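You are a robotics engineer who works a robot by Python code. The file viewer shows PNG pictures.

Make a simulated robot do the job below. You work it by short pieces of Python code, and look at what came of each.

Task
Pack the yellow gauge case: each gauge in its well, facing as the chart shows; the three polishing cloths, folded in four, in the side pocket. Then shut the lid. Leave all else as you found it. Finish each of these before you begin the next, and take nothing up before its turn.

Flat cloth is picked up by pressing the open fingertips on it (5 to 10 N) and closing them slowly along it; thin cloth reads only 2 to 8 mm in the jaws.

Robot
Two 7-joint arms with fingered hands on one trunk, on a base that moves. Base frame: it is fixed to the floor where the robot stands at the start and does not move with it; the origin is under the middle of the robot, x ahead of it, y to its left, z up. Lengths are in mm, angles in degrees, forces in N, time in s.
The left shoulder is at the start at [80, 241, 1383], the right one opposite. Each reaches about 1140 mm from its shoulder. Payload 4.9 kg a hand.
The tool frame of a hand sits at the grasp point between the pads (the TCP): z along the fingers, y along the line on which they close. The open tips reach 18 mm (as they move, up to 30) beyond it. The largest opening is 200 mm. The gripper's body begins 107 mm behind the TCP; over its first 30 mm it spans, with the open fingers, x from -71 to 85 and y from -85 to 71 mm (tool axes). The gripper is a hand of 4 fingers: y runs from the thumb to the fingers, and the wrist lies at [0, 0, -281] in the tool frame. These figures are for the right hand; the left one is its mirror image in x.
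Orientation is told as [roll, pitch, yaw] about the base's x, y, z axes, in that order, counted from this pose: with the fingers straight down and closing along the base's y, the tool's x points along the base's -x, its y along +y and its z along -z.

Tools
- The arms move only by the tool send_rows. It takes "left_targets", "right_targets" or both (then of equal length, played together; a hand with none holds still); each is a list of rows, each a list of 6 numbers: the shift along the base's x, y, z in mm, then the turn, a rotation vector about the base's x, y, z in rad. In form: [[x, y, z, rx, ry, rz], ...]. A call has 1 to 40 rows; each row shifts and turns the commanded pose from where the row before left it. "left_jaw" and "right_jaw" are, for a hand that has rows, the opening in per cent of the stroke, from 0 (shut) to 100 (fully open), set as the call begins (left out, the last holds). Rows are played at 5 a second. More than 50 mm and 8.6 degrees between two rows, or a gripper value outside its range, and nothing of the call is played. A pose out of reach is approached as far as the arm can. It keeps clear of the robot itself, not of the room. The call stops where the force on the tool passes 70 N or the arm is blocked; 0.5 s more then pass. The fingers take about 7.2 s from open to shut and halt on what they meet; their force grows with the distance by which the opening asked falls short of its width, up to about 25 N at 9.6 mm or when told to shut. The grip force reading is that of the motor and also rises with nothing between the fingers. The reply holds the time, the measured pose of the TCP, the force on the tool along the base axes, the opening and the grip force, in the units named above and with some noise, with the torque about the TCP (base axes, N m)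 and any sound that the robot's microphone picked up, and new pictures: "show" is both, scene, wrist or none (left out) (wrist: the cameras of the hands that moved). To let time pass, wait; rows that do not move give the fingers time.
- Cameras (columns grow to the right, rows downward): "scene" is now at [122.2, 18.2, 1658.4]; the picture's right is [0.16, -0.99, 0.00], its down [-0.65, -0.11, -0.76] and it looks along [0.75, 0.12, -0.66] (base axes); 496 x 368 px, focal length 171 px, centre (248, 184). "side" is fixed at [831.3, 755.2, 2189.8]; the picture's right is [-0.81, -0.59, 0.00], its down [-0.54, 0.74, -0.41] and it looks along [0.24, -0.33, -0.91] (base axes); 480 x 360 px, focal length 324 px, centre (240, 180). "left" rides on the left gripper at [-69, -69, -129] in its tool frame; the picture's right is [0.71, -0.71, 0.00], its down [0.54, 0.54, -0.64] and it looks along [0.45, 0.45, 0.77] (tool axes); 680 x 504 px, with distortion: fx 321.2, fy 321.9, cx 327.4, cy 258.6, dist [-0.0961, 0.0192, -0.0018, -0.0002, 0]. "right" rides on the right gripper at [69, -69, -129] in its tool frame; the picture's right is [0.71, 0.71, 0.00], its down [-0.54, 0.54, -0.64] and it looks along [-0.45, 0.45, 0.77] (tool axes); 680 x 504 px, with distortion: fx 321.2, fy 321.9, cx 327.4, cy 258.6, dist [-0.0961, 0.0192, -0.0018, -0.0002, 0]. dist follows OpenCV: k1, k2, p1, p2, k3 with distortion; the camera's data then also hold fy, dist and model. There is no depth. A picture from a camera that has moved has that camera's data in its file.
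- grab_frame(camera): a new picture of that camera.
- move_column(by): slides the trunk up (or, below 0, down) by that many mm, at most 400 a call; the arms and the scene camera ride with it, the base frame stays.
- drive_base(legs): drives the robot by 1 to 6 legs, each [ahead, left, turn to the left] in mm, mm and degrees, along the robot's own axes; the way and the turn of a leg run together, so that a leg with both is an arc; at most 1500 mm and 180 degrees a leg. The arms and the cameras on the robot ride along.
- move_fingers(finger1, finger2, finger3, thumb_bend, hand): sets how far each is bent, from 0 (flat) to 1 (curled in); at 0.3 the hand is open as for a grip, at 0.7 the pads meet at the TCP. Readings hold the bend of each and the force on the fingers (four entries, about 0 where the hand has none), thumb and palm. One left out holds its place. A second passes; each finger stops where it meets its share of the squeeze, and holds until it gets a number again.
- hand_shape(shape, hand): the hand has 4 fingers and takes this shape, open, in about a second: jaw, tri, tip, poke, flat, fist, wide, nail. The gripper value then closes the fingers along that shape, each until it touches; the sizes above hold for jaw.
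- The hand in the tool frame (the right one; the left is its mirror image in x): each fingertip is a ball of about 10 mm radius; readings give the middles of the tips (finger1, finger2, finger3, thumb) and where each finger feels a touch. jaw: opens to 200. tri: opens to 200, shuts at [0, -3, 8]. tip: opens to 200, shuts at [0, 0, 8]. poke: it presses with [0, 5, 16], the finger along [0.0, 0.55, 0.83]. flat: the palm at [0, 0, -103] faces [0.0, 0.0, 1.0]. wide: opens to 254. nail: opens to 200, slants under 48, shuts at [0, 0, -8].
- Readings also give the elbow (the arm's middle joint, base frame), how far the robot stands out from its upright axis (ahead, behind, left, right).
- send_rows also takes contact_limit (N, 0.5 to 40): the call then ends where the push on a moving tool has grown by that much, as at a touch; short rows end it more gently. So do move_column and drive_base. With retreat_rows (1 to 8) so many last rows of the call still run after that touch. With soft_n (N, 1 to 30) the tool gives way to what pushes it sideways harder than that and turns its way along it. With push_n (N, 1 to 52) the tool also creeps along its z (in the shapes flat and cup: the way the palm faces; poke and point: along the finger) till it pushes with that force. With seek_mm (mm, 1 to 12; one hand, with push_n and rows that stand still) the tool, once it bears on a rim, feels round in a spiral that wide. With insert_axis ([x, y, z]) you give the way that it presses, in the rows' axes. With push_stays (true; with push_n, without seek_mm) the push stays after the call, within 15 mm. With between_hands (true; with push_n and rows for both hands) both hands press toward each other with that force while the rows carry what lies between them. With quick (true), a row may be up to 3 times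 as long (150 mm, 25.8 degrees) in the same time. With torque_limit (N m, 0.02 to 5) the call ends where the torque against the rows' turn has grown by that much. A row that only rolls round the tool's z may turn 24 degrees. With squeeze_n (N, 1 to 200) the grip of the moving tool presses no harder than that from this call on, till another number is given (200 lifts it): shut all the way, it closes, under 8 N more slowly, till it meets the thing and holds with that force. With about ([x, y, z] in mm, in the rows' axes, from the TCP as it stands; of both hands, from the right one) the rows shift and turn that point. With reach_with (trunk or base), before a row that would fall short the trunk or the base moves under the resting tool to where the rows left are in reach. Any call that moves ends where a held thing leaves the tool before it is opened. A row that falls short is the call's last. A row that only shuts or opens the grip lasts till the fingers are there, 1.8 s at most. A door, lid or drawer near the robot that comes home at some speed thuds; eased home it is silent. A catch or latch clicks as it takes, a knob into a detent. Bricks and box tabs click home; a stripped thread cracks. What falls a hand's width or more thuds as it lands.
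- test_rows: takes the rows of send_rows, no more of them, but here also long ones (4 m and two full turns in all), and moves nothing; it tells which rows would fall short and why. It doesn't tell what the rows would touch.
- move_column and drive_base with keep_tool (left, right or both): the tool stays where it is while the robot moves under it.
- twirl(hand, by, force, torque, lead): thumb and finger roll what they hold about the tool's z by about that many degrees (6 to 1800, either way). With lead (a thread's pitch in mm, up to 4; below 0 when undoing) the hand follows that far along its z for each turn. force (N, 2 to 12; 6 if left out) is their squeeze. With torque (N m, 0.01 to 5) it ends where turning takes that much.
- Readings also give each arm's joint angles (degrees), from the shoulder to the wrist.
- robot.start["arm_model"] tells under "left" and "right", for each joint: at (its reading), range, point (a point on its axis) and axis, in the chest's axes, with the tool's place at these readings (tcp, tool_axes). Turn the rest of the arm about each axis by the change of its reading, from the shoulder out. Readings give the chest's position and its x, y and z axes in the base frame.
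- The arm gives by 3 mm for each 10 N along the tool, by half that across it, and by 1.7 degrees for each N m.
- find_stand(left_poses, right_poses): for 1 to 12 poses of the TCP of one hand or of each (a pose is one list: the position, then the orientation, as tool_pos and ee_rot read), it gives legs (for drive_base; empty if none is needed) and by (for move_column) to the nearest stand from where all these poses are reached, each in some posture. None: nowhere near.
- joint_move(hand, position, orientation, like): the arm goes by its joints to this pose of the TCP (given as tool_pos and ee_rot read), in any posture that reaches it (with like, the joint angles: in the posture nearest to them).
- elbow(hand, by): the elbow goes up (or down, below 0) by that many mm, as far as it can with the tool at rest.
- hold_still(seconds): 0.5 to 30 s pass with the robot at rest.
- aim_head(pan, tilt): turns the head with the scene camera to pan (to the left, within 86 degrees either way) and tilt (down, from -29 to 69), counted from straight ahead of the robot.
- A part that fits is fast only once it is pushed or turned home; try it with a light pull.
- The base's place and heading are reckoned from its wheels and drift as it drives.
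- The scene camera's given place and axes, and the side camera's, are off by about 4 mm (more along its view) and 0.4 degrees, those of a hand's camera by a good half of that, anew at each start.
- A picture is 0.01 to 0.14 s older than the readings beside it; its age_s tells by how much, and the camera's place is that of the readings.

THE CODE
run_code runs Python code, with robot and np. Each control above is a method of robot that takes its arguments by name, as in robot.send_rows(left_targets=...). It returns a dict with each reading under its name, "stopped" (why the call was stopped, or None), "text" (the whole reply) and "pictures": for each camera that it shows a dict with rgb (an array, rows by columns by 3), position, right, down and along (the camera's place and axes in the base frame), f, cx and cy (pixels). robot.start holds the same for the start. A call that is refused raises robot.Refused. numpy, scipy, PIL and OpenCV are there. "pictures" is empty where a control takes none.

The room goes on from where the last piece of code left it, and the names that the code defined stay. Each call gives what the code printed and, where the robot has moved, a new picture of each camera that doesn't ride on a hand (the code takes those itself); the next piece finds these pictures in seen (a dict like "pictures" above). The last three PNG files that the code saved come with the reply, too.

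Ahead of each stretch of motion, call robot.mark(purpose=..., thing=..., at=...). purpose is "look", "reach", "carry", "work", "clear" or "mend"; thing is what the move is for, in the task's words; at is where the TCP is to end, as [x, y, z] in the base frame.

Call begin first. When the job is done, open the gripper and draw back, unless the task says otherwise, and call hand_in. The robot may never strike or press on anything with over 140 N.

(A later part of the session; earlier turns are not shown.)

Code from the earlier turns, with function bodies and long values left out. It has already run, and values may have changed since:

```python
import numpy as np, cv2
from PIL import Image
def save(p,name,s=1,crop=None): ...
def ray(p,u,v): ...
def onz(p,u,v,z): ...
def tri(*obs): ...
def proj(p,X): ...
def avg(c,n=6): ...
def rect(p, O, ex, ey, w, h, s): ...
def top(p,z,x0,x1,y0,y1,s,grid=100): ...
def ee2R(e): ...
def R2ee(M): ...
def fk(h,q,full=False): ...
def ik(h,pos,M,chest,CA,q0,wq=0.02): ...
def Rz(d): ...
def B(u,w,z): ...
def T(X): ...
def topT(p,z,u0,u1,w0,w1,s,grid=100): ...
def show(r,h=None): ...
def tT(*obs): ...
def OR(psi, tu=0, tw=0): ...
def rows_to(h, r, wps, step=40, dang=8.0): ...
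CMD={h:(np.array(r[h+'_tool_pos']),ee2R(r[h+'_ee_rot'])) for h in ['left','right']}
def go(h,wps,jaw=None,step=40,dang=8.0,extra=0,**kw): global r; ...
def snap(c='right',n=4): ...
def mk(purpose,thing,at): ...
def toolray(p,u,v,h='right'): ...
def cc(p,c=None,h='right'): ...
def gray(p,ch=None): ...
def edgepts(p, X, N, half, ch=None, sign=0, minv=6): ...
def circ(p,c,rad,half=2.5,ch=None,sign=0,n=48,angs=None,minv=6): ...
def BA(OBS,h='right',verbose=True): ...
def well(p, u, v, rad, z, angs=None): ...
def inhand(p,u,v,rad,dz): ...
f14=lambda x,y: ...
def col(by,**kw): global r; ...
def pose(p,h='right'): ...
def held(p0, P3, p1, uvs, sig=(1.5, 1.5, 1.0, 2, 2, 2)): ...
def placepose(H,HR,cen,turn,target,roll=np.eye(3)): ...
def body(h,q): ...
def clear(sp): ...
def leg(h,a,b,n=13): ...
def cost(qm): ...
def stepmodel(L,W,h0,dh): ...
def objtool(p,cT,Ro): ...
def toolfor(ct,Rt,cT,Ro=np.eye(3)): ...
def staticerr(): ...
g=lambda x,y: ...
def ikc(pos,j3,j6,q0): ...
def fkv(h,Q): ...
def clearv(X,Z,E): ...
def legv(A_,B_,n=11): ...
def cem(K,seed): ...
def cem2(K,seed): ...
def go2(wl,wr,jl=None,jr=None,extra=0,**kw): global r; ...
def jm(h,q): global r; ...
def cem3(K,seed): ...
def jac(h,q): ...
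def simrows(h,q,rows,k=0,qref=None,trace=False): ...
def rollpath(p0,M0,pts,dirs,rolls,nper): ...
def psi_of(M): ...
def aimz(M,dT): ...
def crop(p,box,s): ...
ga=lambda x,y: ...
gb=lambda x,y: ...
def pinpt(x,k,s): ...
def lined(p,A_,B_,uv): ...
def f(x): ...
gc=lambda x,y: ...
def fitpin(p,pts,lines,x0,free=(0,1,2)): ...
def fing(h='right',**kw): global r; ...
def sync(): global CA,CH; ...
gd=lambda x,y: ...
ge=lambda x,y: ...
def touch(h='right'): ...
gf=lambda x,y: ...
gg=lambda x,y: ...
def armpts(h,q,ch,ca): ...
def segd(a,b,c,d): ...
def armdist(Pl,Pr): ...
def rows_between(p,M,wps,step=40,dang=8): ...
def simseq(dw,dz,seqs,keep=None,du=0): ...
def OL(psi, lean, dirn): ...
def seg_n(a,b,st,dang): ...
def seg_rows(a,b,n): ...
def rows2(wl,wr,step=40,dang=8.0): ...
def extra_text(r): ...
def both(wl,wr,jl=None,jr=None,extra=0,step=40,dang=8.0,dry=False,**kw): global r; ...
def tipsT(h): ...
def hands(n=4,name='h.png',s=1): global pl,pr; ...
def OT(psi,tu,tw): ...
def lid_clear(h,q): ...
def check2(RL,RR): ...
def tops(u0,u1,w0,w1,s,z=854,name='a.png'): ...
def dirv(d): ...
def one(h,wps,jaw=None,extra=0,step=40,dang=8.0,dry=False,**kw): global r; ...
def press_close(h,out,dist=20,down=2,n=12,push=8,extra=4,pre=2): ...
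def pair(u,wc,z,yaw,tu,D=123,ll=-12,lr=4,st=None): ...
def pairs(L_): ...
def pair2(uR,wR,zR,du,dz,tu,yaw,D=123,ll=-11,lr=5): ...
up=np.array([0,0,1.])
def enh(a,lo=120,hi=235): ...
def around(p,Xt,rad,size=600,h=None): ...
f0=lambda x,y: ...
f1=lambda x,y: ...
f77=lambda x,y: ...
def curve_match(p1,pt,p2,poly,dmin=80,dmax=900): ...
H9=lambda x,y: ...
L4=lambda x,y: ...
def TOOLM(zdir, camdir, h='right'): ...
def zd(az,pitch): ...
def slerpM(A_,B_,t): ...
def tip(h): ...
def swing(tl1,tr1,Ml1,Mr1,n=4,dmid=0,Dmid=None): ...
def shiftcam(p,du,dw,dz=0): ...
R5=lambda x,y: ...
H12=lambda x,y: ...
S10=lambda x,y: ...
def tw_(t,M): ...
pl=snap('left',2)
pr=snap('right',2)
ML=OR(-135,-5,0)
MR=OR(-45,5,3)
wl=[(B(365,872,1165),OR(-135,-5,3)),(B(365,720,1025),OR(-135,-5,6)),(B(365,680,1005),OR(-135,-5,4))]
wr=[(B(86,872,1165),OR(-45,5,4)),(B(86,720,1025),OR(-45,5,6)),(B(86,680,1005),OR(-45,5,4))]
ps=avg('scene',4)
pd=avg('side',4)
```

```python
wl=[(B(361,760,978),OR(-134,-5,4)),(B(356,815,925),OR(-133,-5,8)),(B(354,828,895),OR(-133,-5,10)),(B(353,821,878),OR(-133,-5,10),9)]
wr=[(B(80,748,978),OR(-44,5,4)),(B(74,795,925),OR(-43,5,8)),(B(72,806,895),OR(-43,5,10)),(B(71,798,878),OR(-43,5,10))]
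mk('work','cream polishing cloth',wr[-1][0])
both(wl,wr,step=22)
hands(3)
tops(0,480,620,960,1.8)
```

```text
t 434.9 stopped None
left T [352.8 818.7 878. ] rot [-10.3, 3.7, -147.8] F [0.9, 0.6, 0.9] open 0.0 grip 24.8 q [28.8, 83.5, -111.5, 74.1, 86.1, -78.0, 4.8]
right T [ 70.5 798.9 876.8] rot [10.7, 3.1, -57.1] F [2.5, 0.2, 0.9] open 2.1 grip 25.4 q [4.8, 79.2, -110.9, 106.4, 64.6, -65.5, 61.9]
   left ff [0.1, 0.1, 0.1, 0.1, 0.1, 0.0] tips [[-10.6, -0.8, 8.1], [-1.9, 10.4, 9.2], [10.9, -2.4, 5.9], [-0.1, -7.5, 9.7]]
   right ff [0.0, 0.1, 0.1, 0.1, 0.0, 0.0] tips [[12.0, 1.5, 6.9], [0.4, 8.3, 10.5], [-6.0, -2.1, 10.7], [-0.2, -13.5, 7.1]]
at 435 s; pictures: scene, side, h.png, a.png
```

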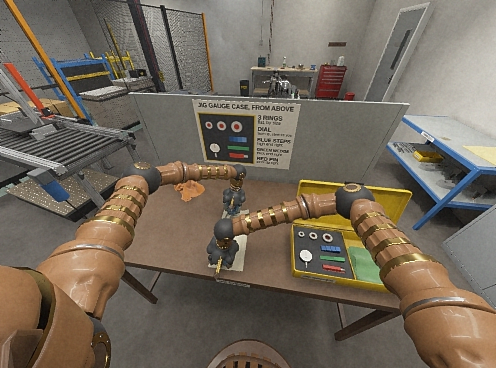

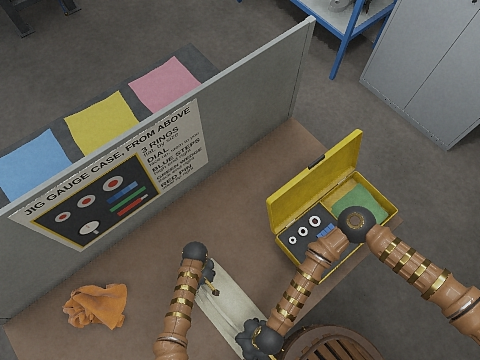

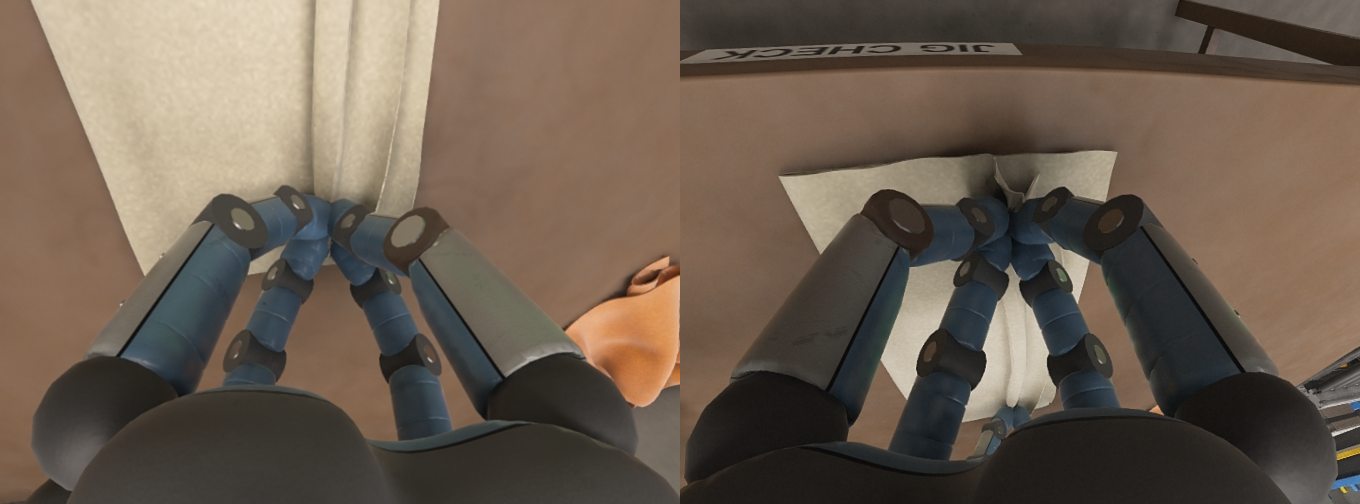

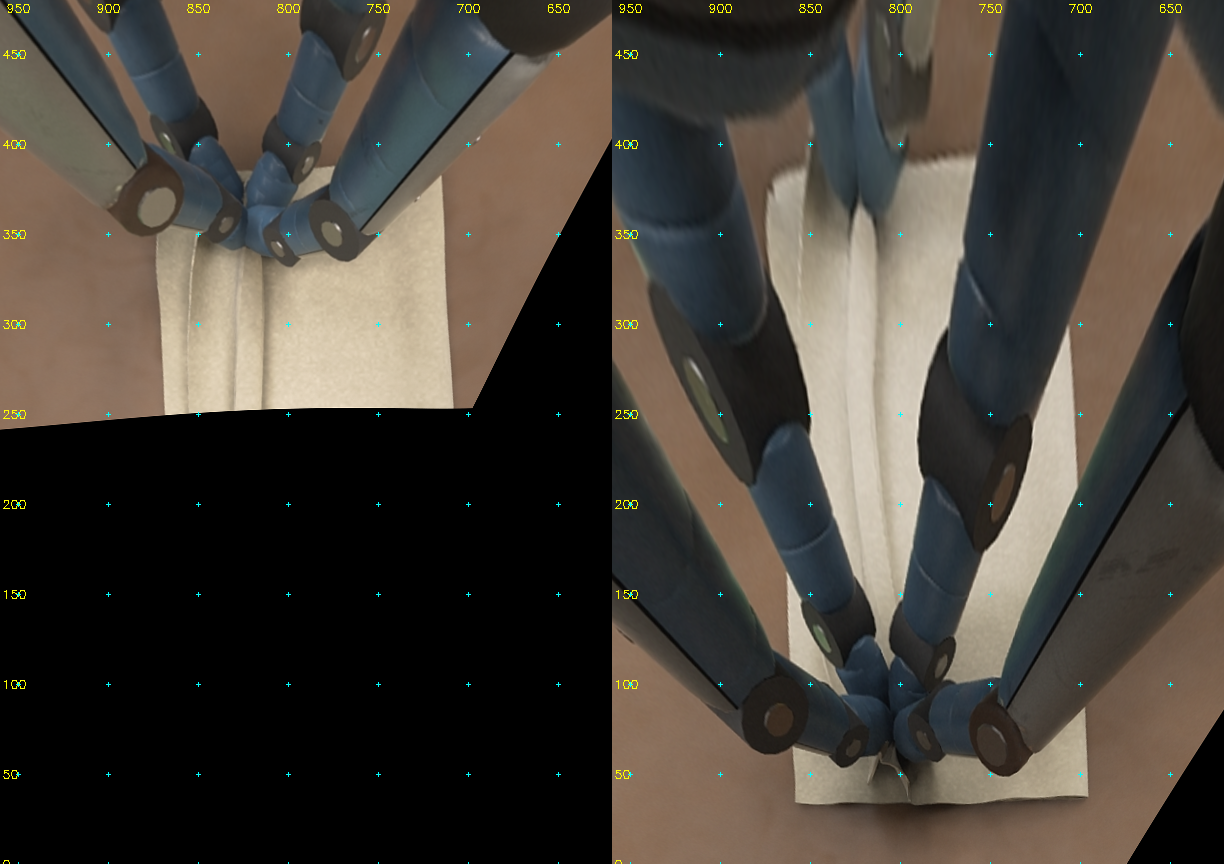

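```python
wl=[(B(355,775,935),OR(-133,-5,8)),(B(356,705,985),OR(-133,-5,6)),(B(355,770,935),OR(-133,-5,6)),(B(354,794,897),OR(-133,-5,6)),(B(354,790,878),OR(-133,-5,6),10)]
wr=[(B(73,757,935),OR(-43,5,8)),(B(73,690,985),OR(-43,5,6)),(B(72,754,935),OR(-43,5,6)),(B(71,779,897),OR(-43,5,6)),(B(71,775,878),OR(-43,5,6))]
both(wl,wr,step=28)
hands(3)
tops(0,480,620,960,1.8)
```

```text
t 438.1 stopped None
left T [353.9 787.4 878.2] rot [-7.7, 1.0, -147.7] F [2.6, 0.4, 1.5] open 0.0 grip 24.8 q [28.0, 82.6, -109.9, 73.8, 87.6, -76.5, 4.7]
right T [ 70.6 775.1 877.2] rot [7.8, 0.2, -57.2] F [1.0, 0.0, 0.6] open 2.1 grip 25.8 q [4.9, 80.6, -111.8, 107.2, 66.5, -68.4, 61.8]
   left ff [0.0, 0.0, 0.0, 0.1, 0.1, 0.0] tips [[-10.6, -0.8, 8.1], [-1.9, 10.4, 9.2], [10.9, -2.4, 5.9], [0.0, -8.1, 8.1]]
   right ff [0.1, 0.1, 0.1, 0.0, 0.0, 0.1] tips [[12.0, 1.5, 6.9], [0.4, 8.3, 10.5], [-6.0, -2.1, 10.7], [-0.2, -13.5, 7.1]]
at 438 s; pictures: scene, side, h.png, a.png
```

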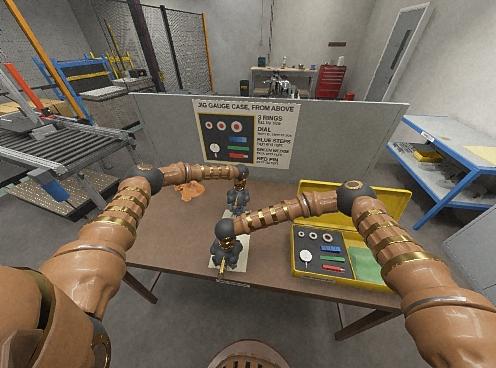

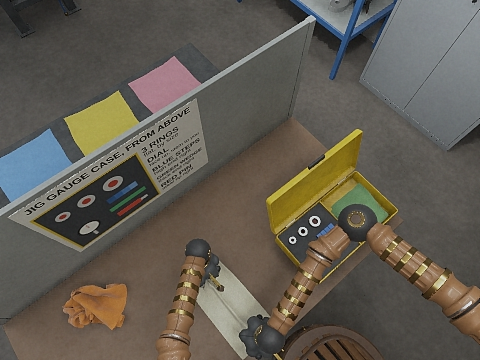

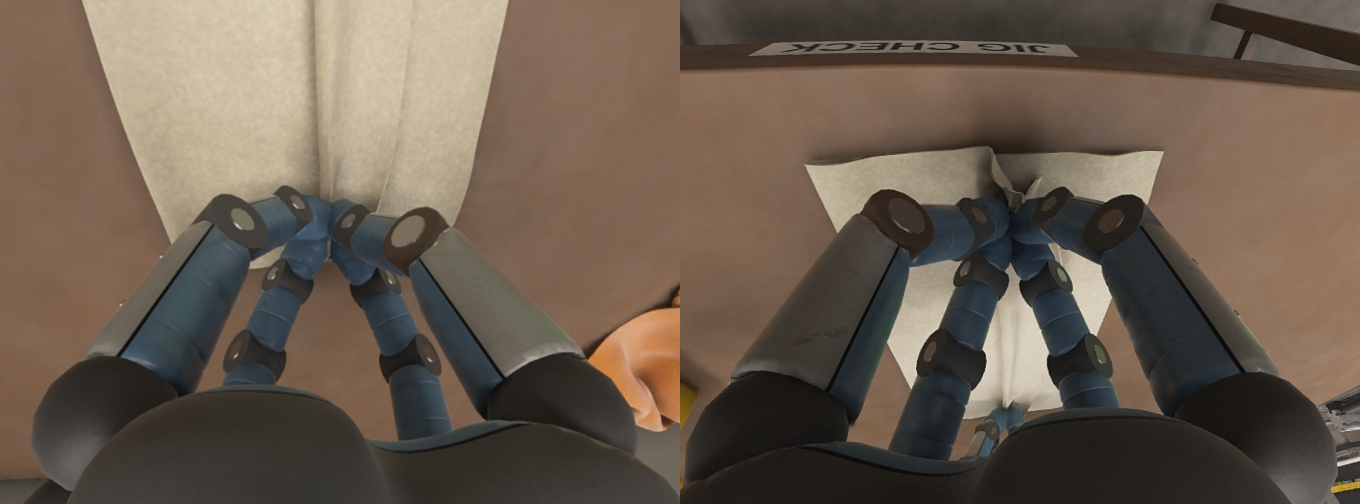

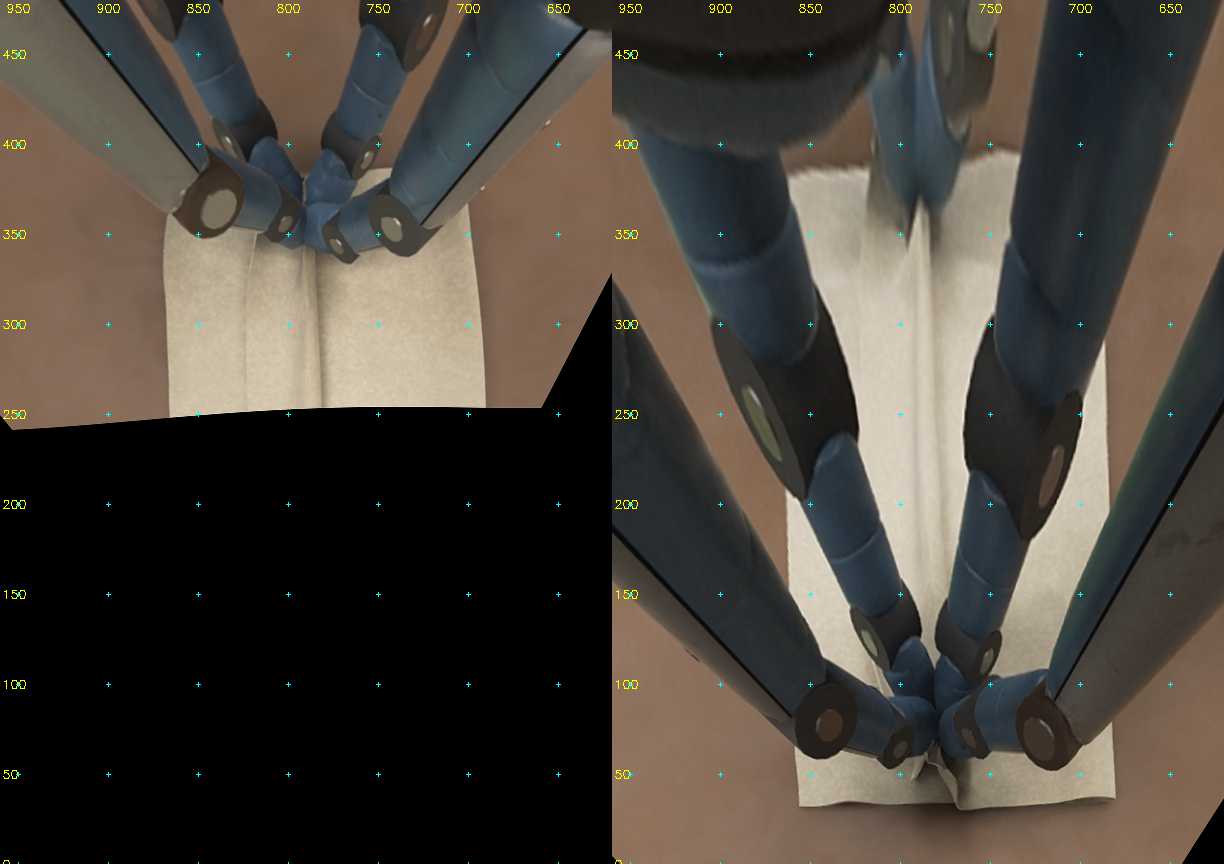

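```python
a,b=CMD['left'],CMD['right']
wl=[(a[0]+up*4+dirv(90)*14,a[1],2.95),(a[0]+up*55+dirv(90)*30,a[1],28),(B(300,900,972),OR(-135,0,-2)),(B(208,925,977),OR(-135,0,-6))]
wr=[(b[0]+up*4+dirv(90)*14,b[1]),(b[0]+up*55+dirv(90)*20,b[1]),(B(125,740,972),OR(-45,2,6)),(B(210,730,977),OR(-45,0,7))]
mk('clear','cream polishing cloth',B(210,730,977))
both(wl,wr,jl=41,jr=41,step=36,extra=1)
hands(4)
tops(-20,460,620,980,1.8)
ps=avg('scene',6);pd=avg('side',6)
Image.fromarray(np.hstack([topT(ps,853,-20,460,620,980,1.8,50),topT(pd,853,-20,460,620,980,1.8,50)])).save('b.png')
```

```text
t 442.0 stopped None
left T [208.9 923.9 976.5] rot [4.2, -4.4, -149.8] F [0.6, 0.3, 0.3] open 83.0 grip 0.1 q [63.3, 90.9, -105.9, 111.3, 89.1, -70.4, 2.3]
right T [209.6 730.3 975.9] rot [5.0, 4.9, -59.3] F [1.1, -0.4, -0.6] open 81.9 grip 0.1 q [13.1, 86.8, -101.7, 95.8, 86.1, -71.6, 38.2]
   left ff [0.1, 0.0, 0.1, 0.0, 0.0, 0.0] tips [[-50.2, 0.2, 8.0], [0.9, 51.0, 8.8], [50.8, -0.3, 8.6], [-0.4, -51.1, 7.7]]
   right ff [0.0, 0.1, 0.0, 0.0, 0.0, 0.1] tips [[50.6, -0.5, 8.2], [-0.1, 51.7, 8.1], [-50.5, -0.2, 8.8], [-0.5, -50.8, 8.4]]
at 442 s; pictures: scene, side, h.png, a.png, b.png
```

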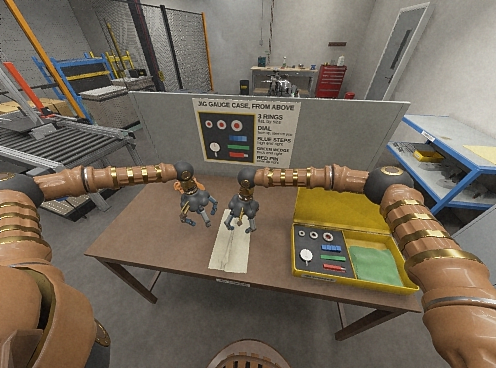

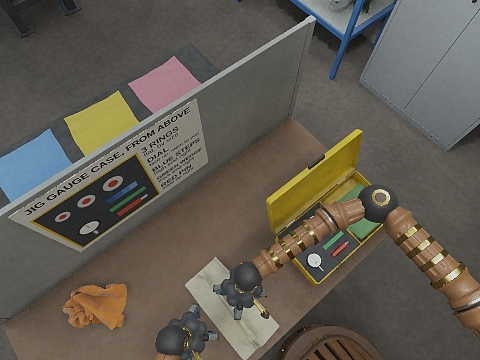

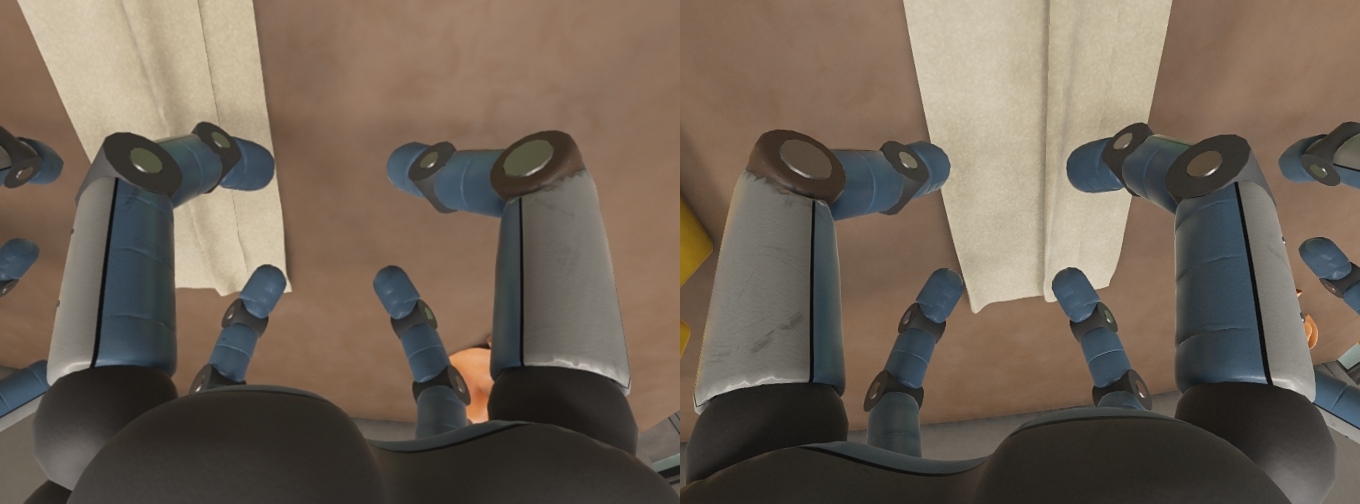

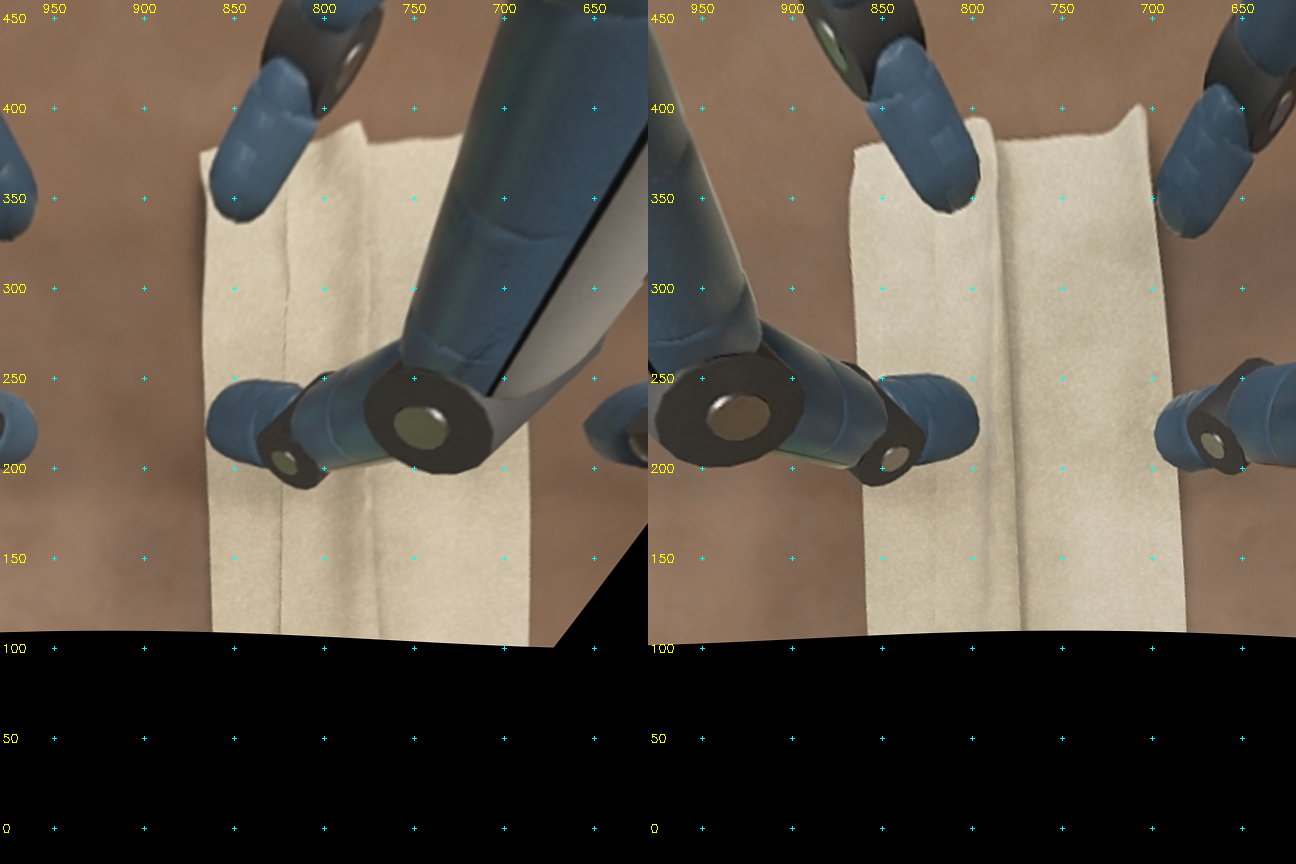

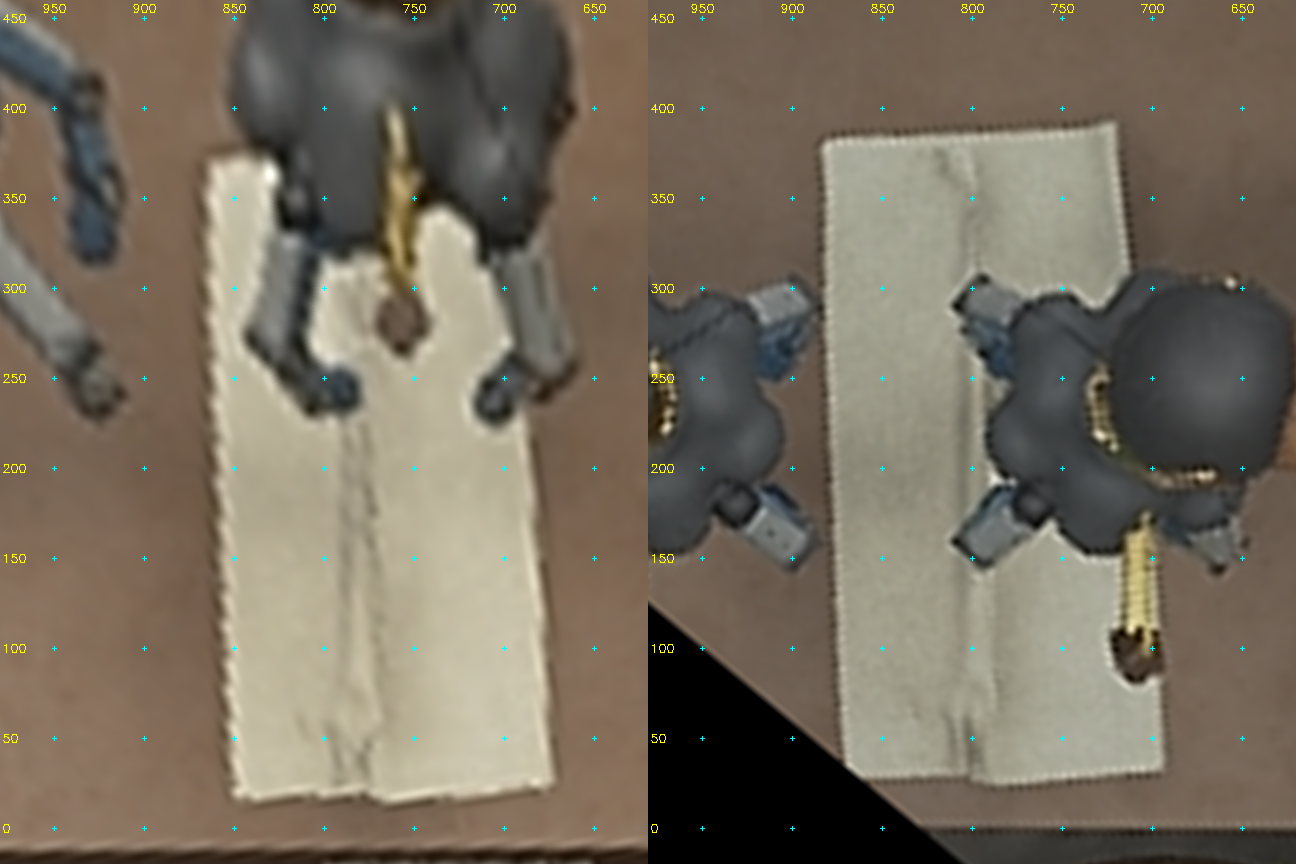

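```python
ML=OL(-135+2,3,92);MR=OL(-45+3,3,273)
wl=[(B(200,848,905),ML,28),(B(200,841,875),ML,12)];wr=[(B(206,676,905),MR),(B(206,678,875),MR)]
both(wl,wr,dry=True)
mk('reach','cream polishing cloth',B(200,841,872))
both(wl,wr)
both([CMD['left']],[CMD['right']],extra=2,push_n=6)
hands(2)
```

```text
rows 7 min d 133 end L [  48.   85. -115.  109.   75.  -71.   22.] R [  11.   83. -111.   92.   81.  -73.   36.] J4 range 109.0 112.0 92.0 95.0
lid L [371, 348, 327, 306, 303, 299, 296]
lid R [185, 173, 161, 151, 150, 149, 148]
['every row is in reach']
t 443.9 stopped None
left T [200.7 839.1 874.6] rot [-2.1, 2.1, -147.5] F [0.6, 0.7, 1.8] open 83.0 grip 0.1 q [48.5, 84.3, -115.3, 108.8, 74.0, -70.9, 22.1]
right T [205.6 678.7 873.1] rot [-2.1, -2.2, -56.3] F [0.8, -1.0, 0.4] open 81.9 grip 0.2 q [10.7, 82.1, -110.8, 90.9, 80.4, -72.4, 35.3]
   left ff [0.1, 0.1, 0.0, 0.0, 0.0, 0.0] tips [[-50.2, 0.2, 8.0], [0.9, 51.0, 8.8], [50.8, -0.3, 8.6], [-0.4, -51.1, 7.7]]
   right ff [0.0, 0.0, 0.0, 0.0, 0.0, 0.1] tips [[50.6, -0.5, 8.2], [-0.1, 51.7, 8.1], [-50.5, -0.2, 8.8], [-0.5, -50.8, 8.4]]
t 445.0 stopped None
left T [200.7 839.4 872.4] rot [-2.1, 2.1, -147.5] F [0.2, 0.2, 3.9] open 83.0 grip 0.1 q [48.5, 84.1, -115.4, 108.5, 73.9, -70.8, 21.9]
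right T [205.9 678.8 871.9] rot [-1.9, -2.0, -56.3] F [0.6, -1.1, 3.2] open 81.9 grip 0.2 q [10.8, 81.9, -110.7, 90.8, 80.2, -72.2, 35.1]
   left ff [0.0, 0.1, 0.0, 0.0, 0.1, 0.0] tips [[-50.2, 0.2, 8.0], [0.2, 49.9, 8.3], [50.8, -0.3, 8.6], [-0.4, -51.1, 7.7]]
   right ff [0.1, 0.0, 0.0, 0.0, 0.1, 0.0] tips [[50.6, -0.5, 8.2], [0.0, 50.2, 6.8], [-50.5, -0.2, 8.8], [-0.5, -50.8, 8.4]]
at 445 s; pictures: scene, side, h.png
```

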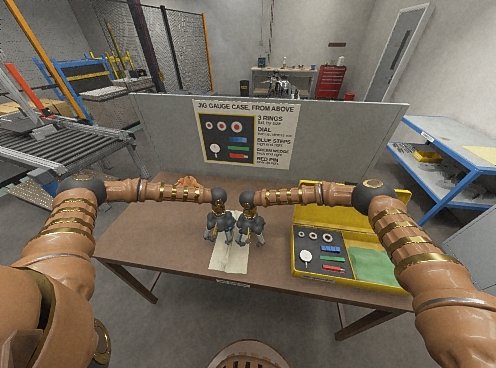

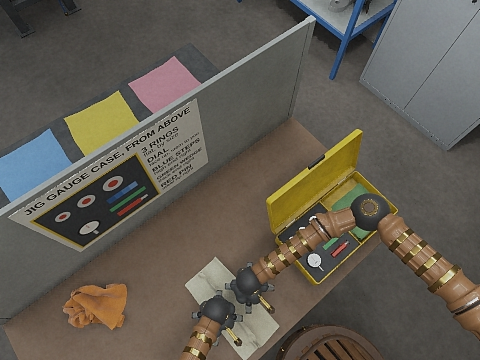

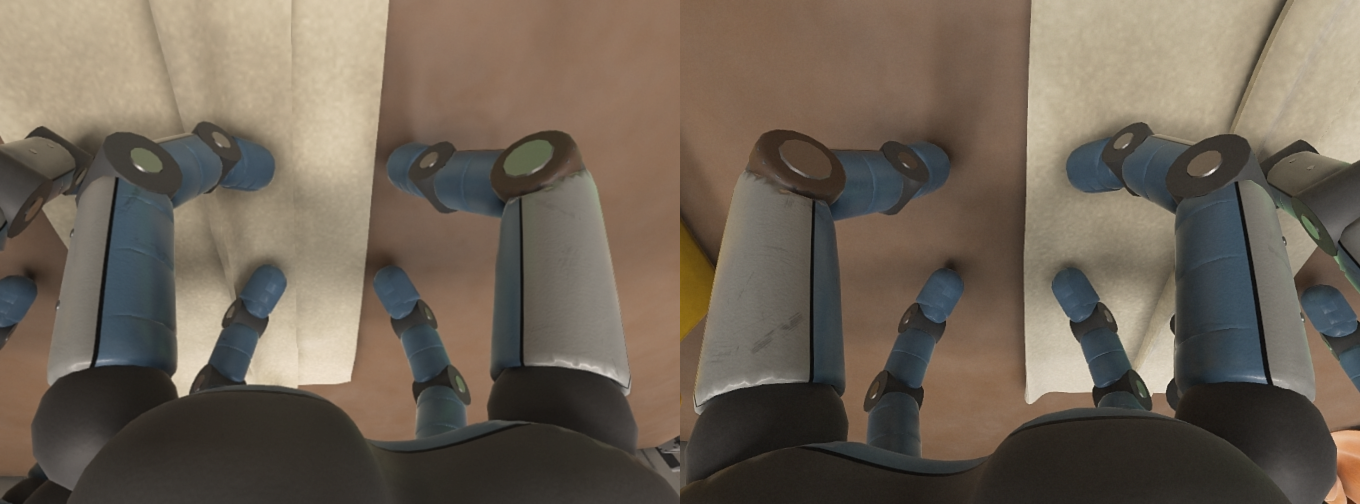

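```python
a,b=CMD['left'],CMD['right']
mk('work','cream polishing cloth',a[0]+dirv(92)*41)
both([a,(a[0]+dirv(92)*41,a[1],5.2)],[(b[0]-up*2,b[1]),(b[0]-up*2,b[1])])
hands(3)
tops(-20,460,620,980,1.8)
ps=avg('scene',6);pd=avg('side',6)
Image.fromarray(np.hstack([topT(ps,853,-20,460,620,980,1.8,50),topT(pd,853,-20,460,620,980,1.8,50)])).save('b.png')
```

```text
t 447.2 stopped None
left T [199.  880.1 872.8] rot [-1.9, 2.0, -147.6] F [-0.8, -1.8, 2.1] open 82.9 grip 0.0 q [53.0, 84.6, -115.9, 108.8, 73.9, -69.9, 17.6]
right T [205.7 679.1 871.7] rot [-1.7, -1.8, -56.3] F [0.1, -0.7, 7.6] open 81.8 grip 0.0 q [11.0, 81.8, -110.7, 90.8, 80.2, -72.0, 35.0]
   left ff [0.0, 0.0, 0.0, 0.0, 0.0, 0.1] tips [[-50.9, -0.5, 8.3], [0.2, 49.9, 8.3], [50.8, -0.3, 8.6], [-0.4, -51.1, 7.7]]
   right ff [0.0, 0.0, 0.0, 0.0, 0.0, 0.0] tips [[49.8, 0.5, 8.1], [0.0, 50.2, 6.8], [-50.5, -0.2, 8.8], [-0.5, -50.8, 8.4]]
at 447 s; pictures: scene, side, h.png, a.png, b.png
```

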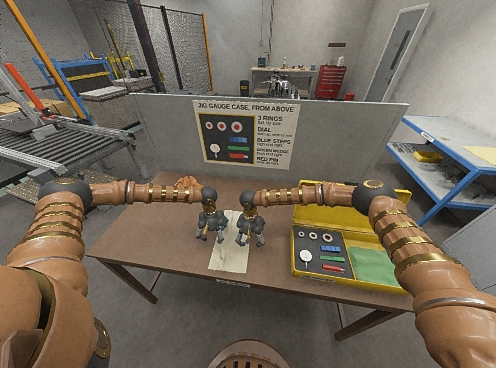

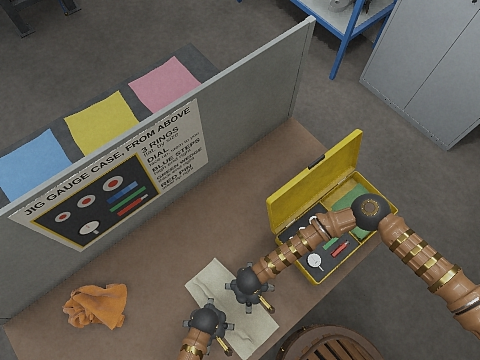

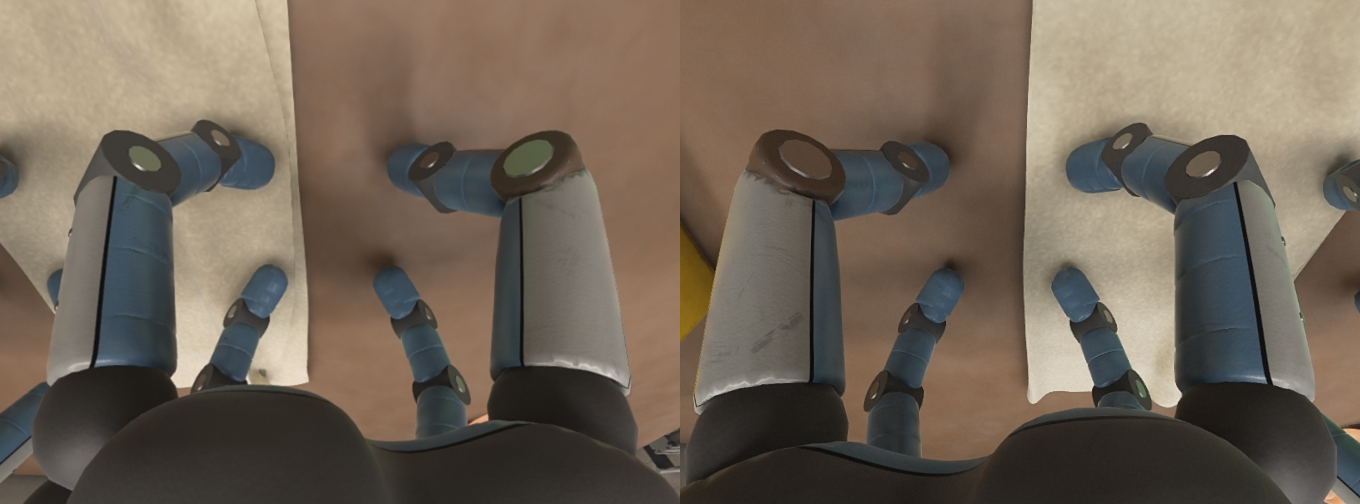

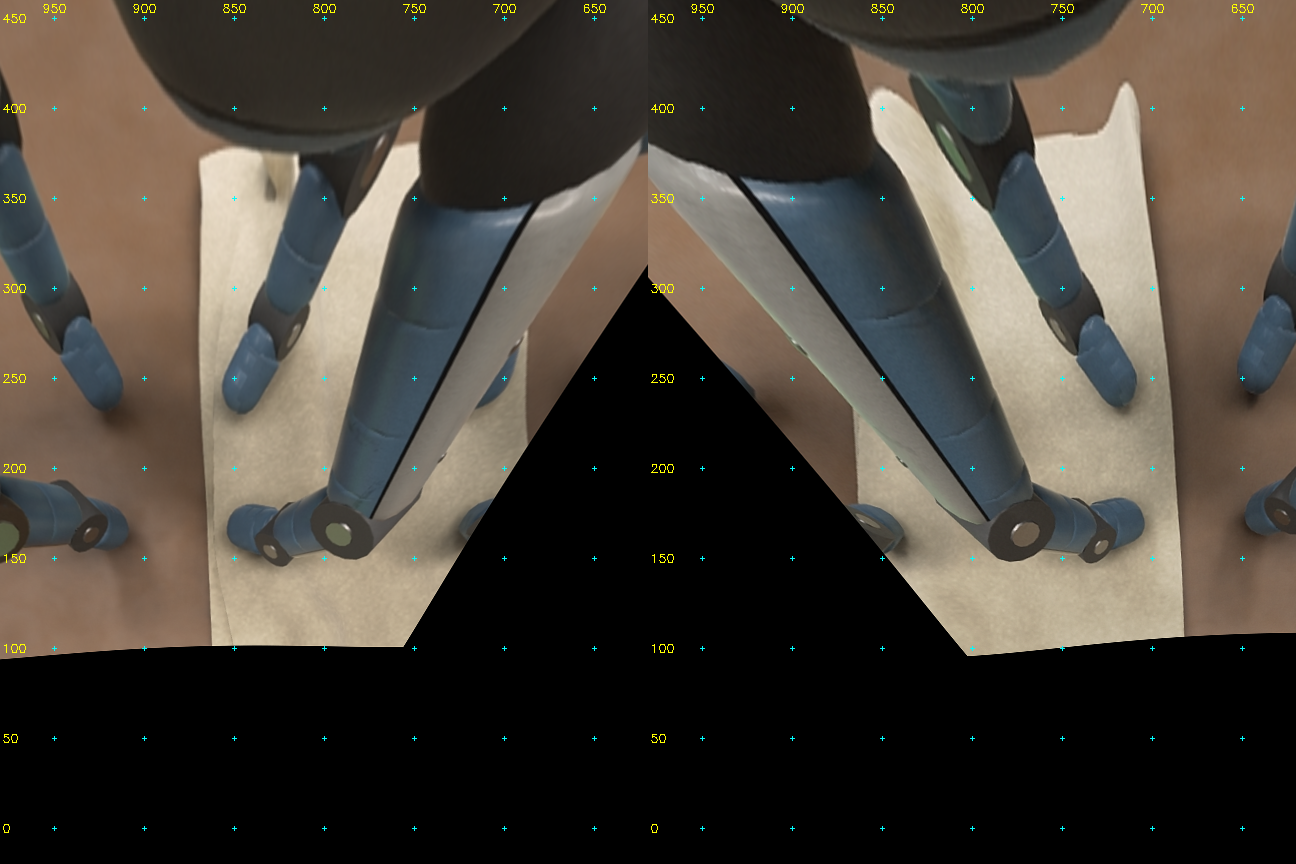

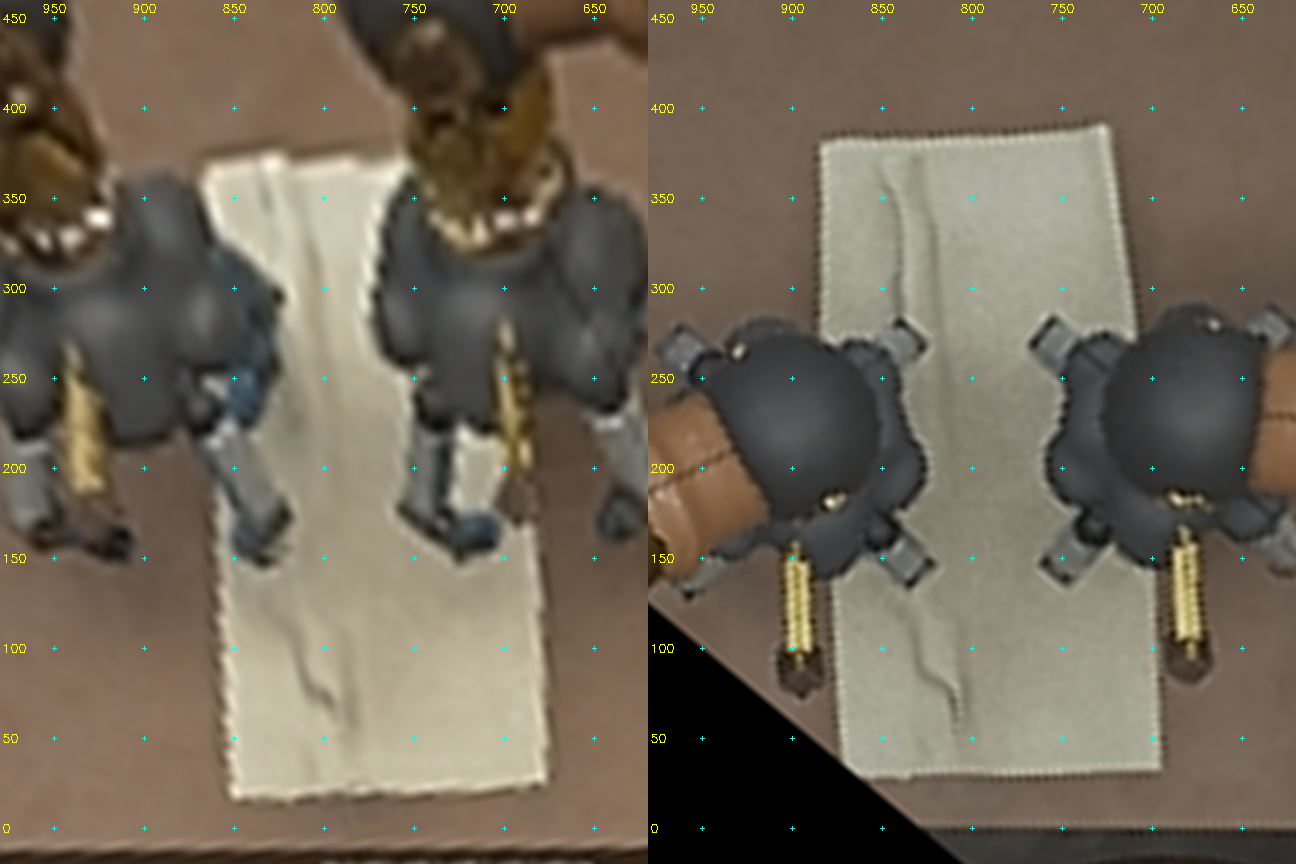

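```python
sync()
mk('work','cream polishing cloth',B(205,705,871))
both([CMD['left']],[CMD['right']],extra=1,push_n=9)
a,b=CMD['left'],CMD['right']
both([(a[0]+dirv(272)*25-up*1.3,a[1],2.28)],[(b[0]+dirv(92)*25-up*1.3,b[1])],jl=0,jr=0,extra=5,push_n=9)
hands(3)
Image.fromarray(np.hstack([crop(pl,(180,120,440,320),3),crop(pr,(220,120,480,320),3)])).save('a.png')
ps=avg('scene',6);pd=avg('side',6)
Image.fromarray(np.hstack([topT(ps,853,-20,460,620,980,1.8,50),topT(pd,853,-20,460,620,980,1.8,50)])).save('b.png')
```

```text
t 448.1 stopped None
left T [198.8 880.2 872.3] rot [-1.8, 1.8, -147.5] F [-0.4, -0.6, 6.9] open 83.0 grip 0.0 q [53.0, 84.5, -115.8, 108.6, 74.1, -69.9, 17.4]
right T [205.8 679.  871.6] rot [-1.6, -1.7, -56.3] F [-0.3, -1.5, 9.3] open 81.9 grip 0.0 q [11.0, 81.7, -110.6, 90.7, 80.1, -71.9, 34.9]
   left ff [0.0, 0.1, 0.0, 0.1, 0.1, 0.0] tips [[-49.7, 0.7, 8.1], [0.0, 50.4, 8.0], [50.8, -0.3, 8.6], [-0.4, -51.1, 7.7]]
   right ff [0.1, 0.0, 0.1, 0.1, 0.0, 0.0] tips [[51.0, -0.3, 7.9], [0.4, 50.9, 8.5], [-50.5, -0.2, 8.8], [-0.5, -50.8, 8.4]]
t 451.8 stopped None
left T [199.6 856.2 872.9] rot [-2.1, 2.3, -147.4] F [-0.9, 1.6, 11.5] open 0.0 grip 24.9 q [50.5, 83.7, -115.2, 108.6, 73.4, -71.3, 20.3]
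right T [205.6 703.3 871.4] rot [-1.9, -2.4, -56.3] F [-2.1, -0.8, 8.3] open 0.0 grip 25.3 q [7.8, 81.1, -109.7, 88.0, 80.1, -73.1, 35.5]
   left ff [0.0, 0.0, 0.0, 0.0, 0.0, 0.0] tips [[-14.1, 0.5, 7.3], [-0.1, 17.4, 7.9], [7.2, 4.0, 12.1], [-0.6, -7.4, 12.4]]
   right ff [0.0, 0.1, 0.1, 0.1, 0.0, 0.1] tips [[12.6, -1.4, 6.2], [-0.1, 16.3, 7.5], [-11.7, 0.9, 10.6], [0.1, -5.5, 9.2]]
at 452 s; pictures: scene, side, h.png, a.png, b.png
```

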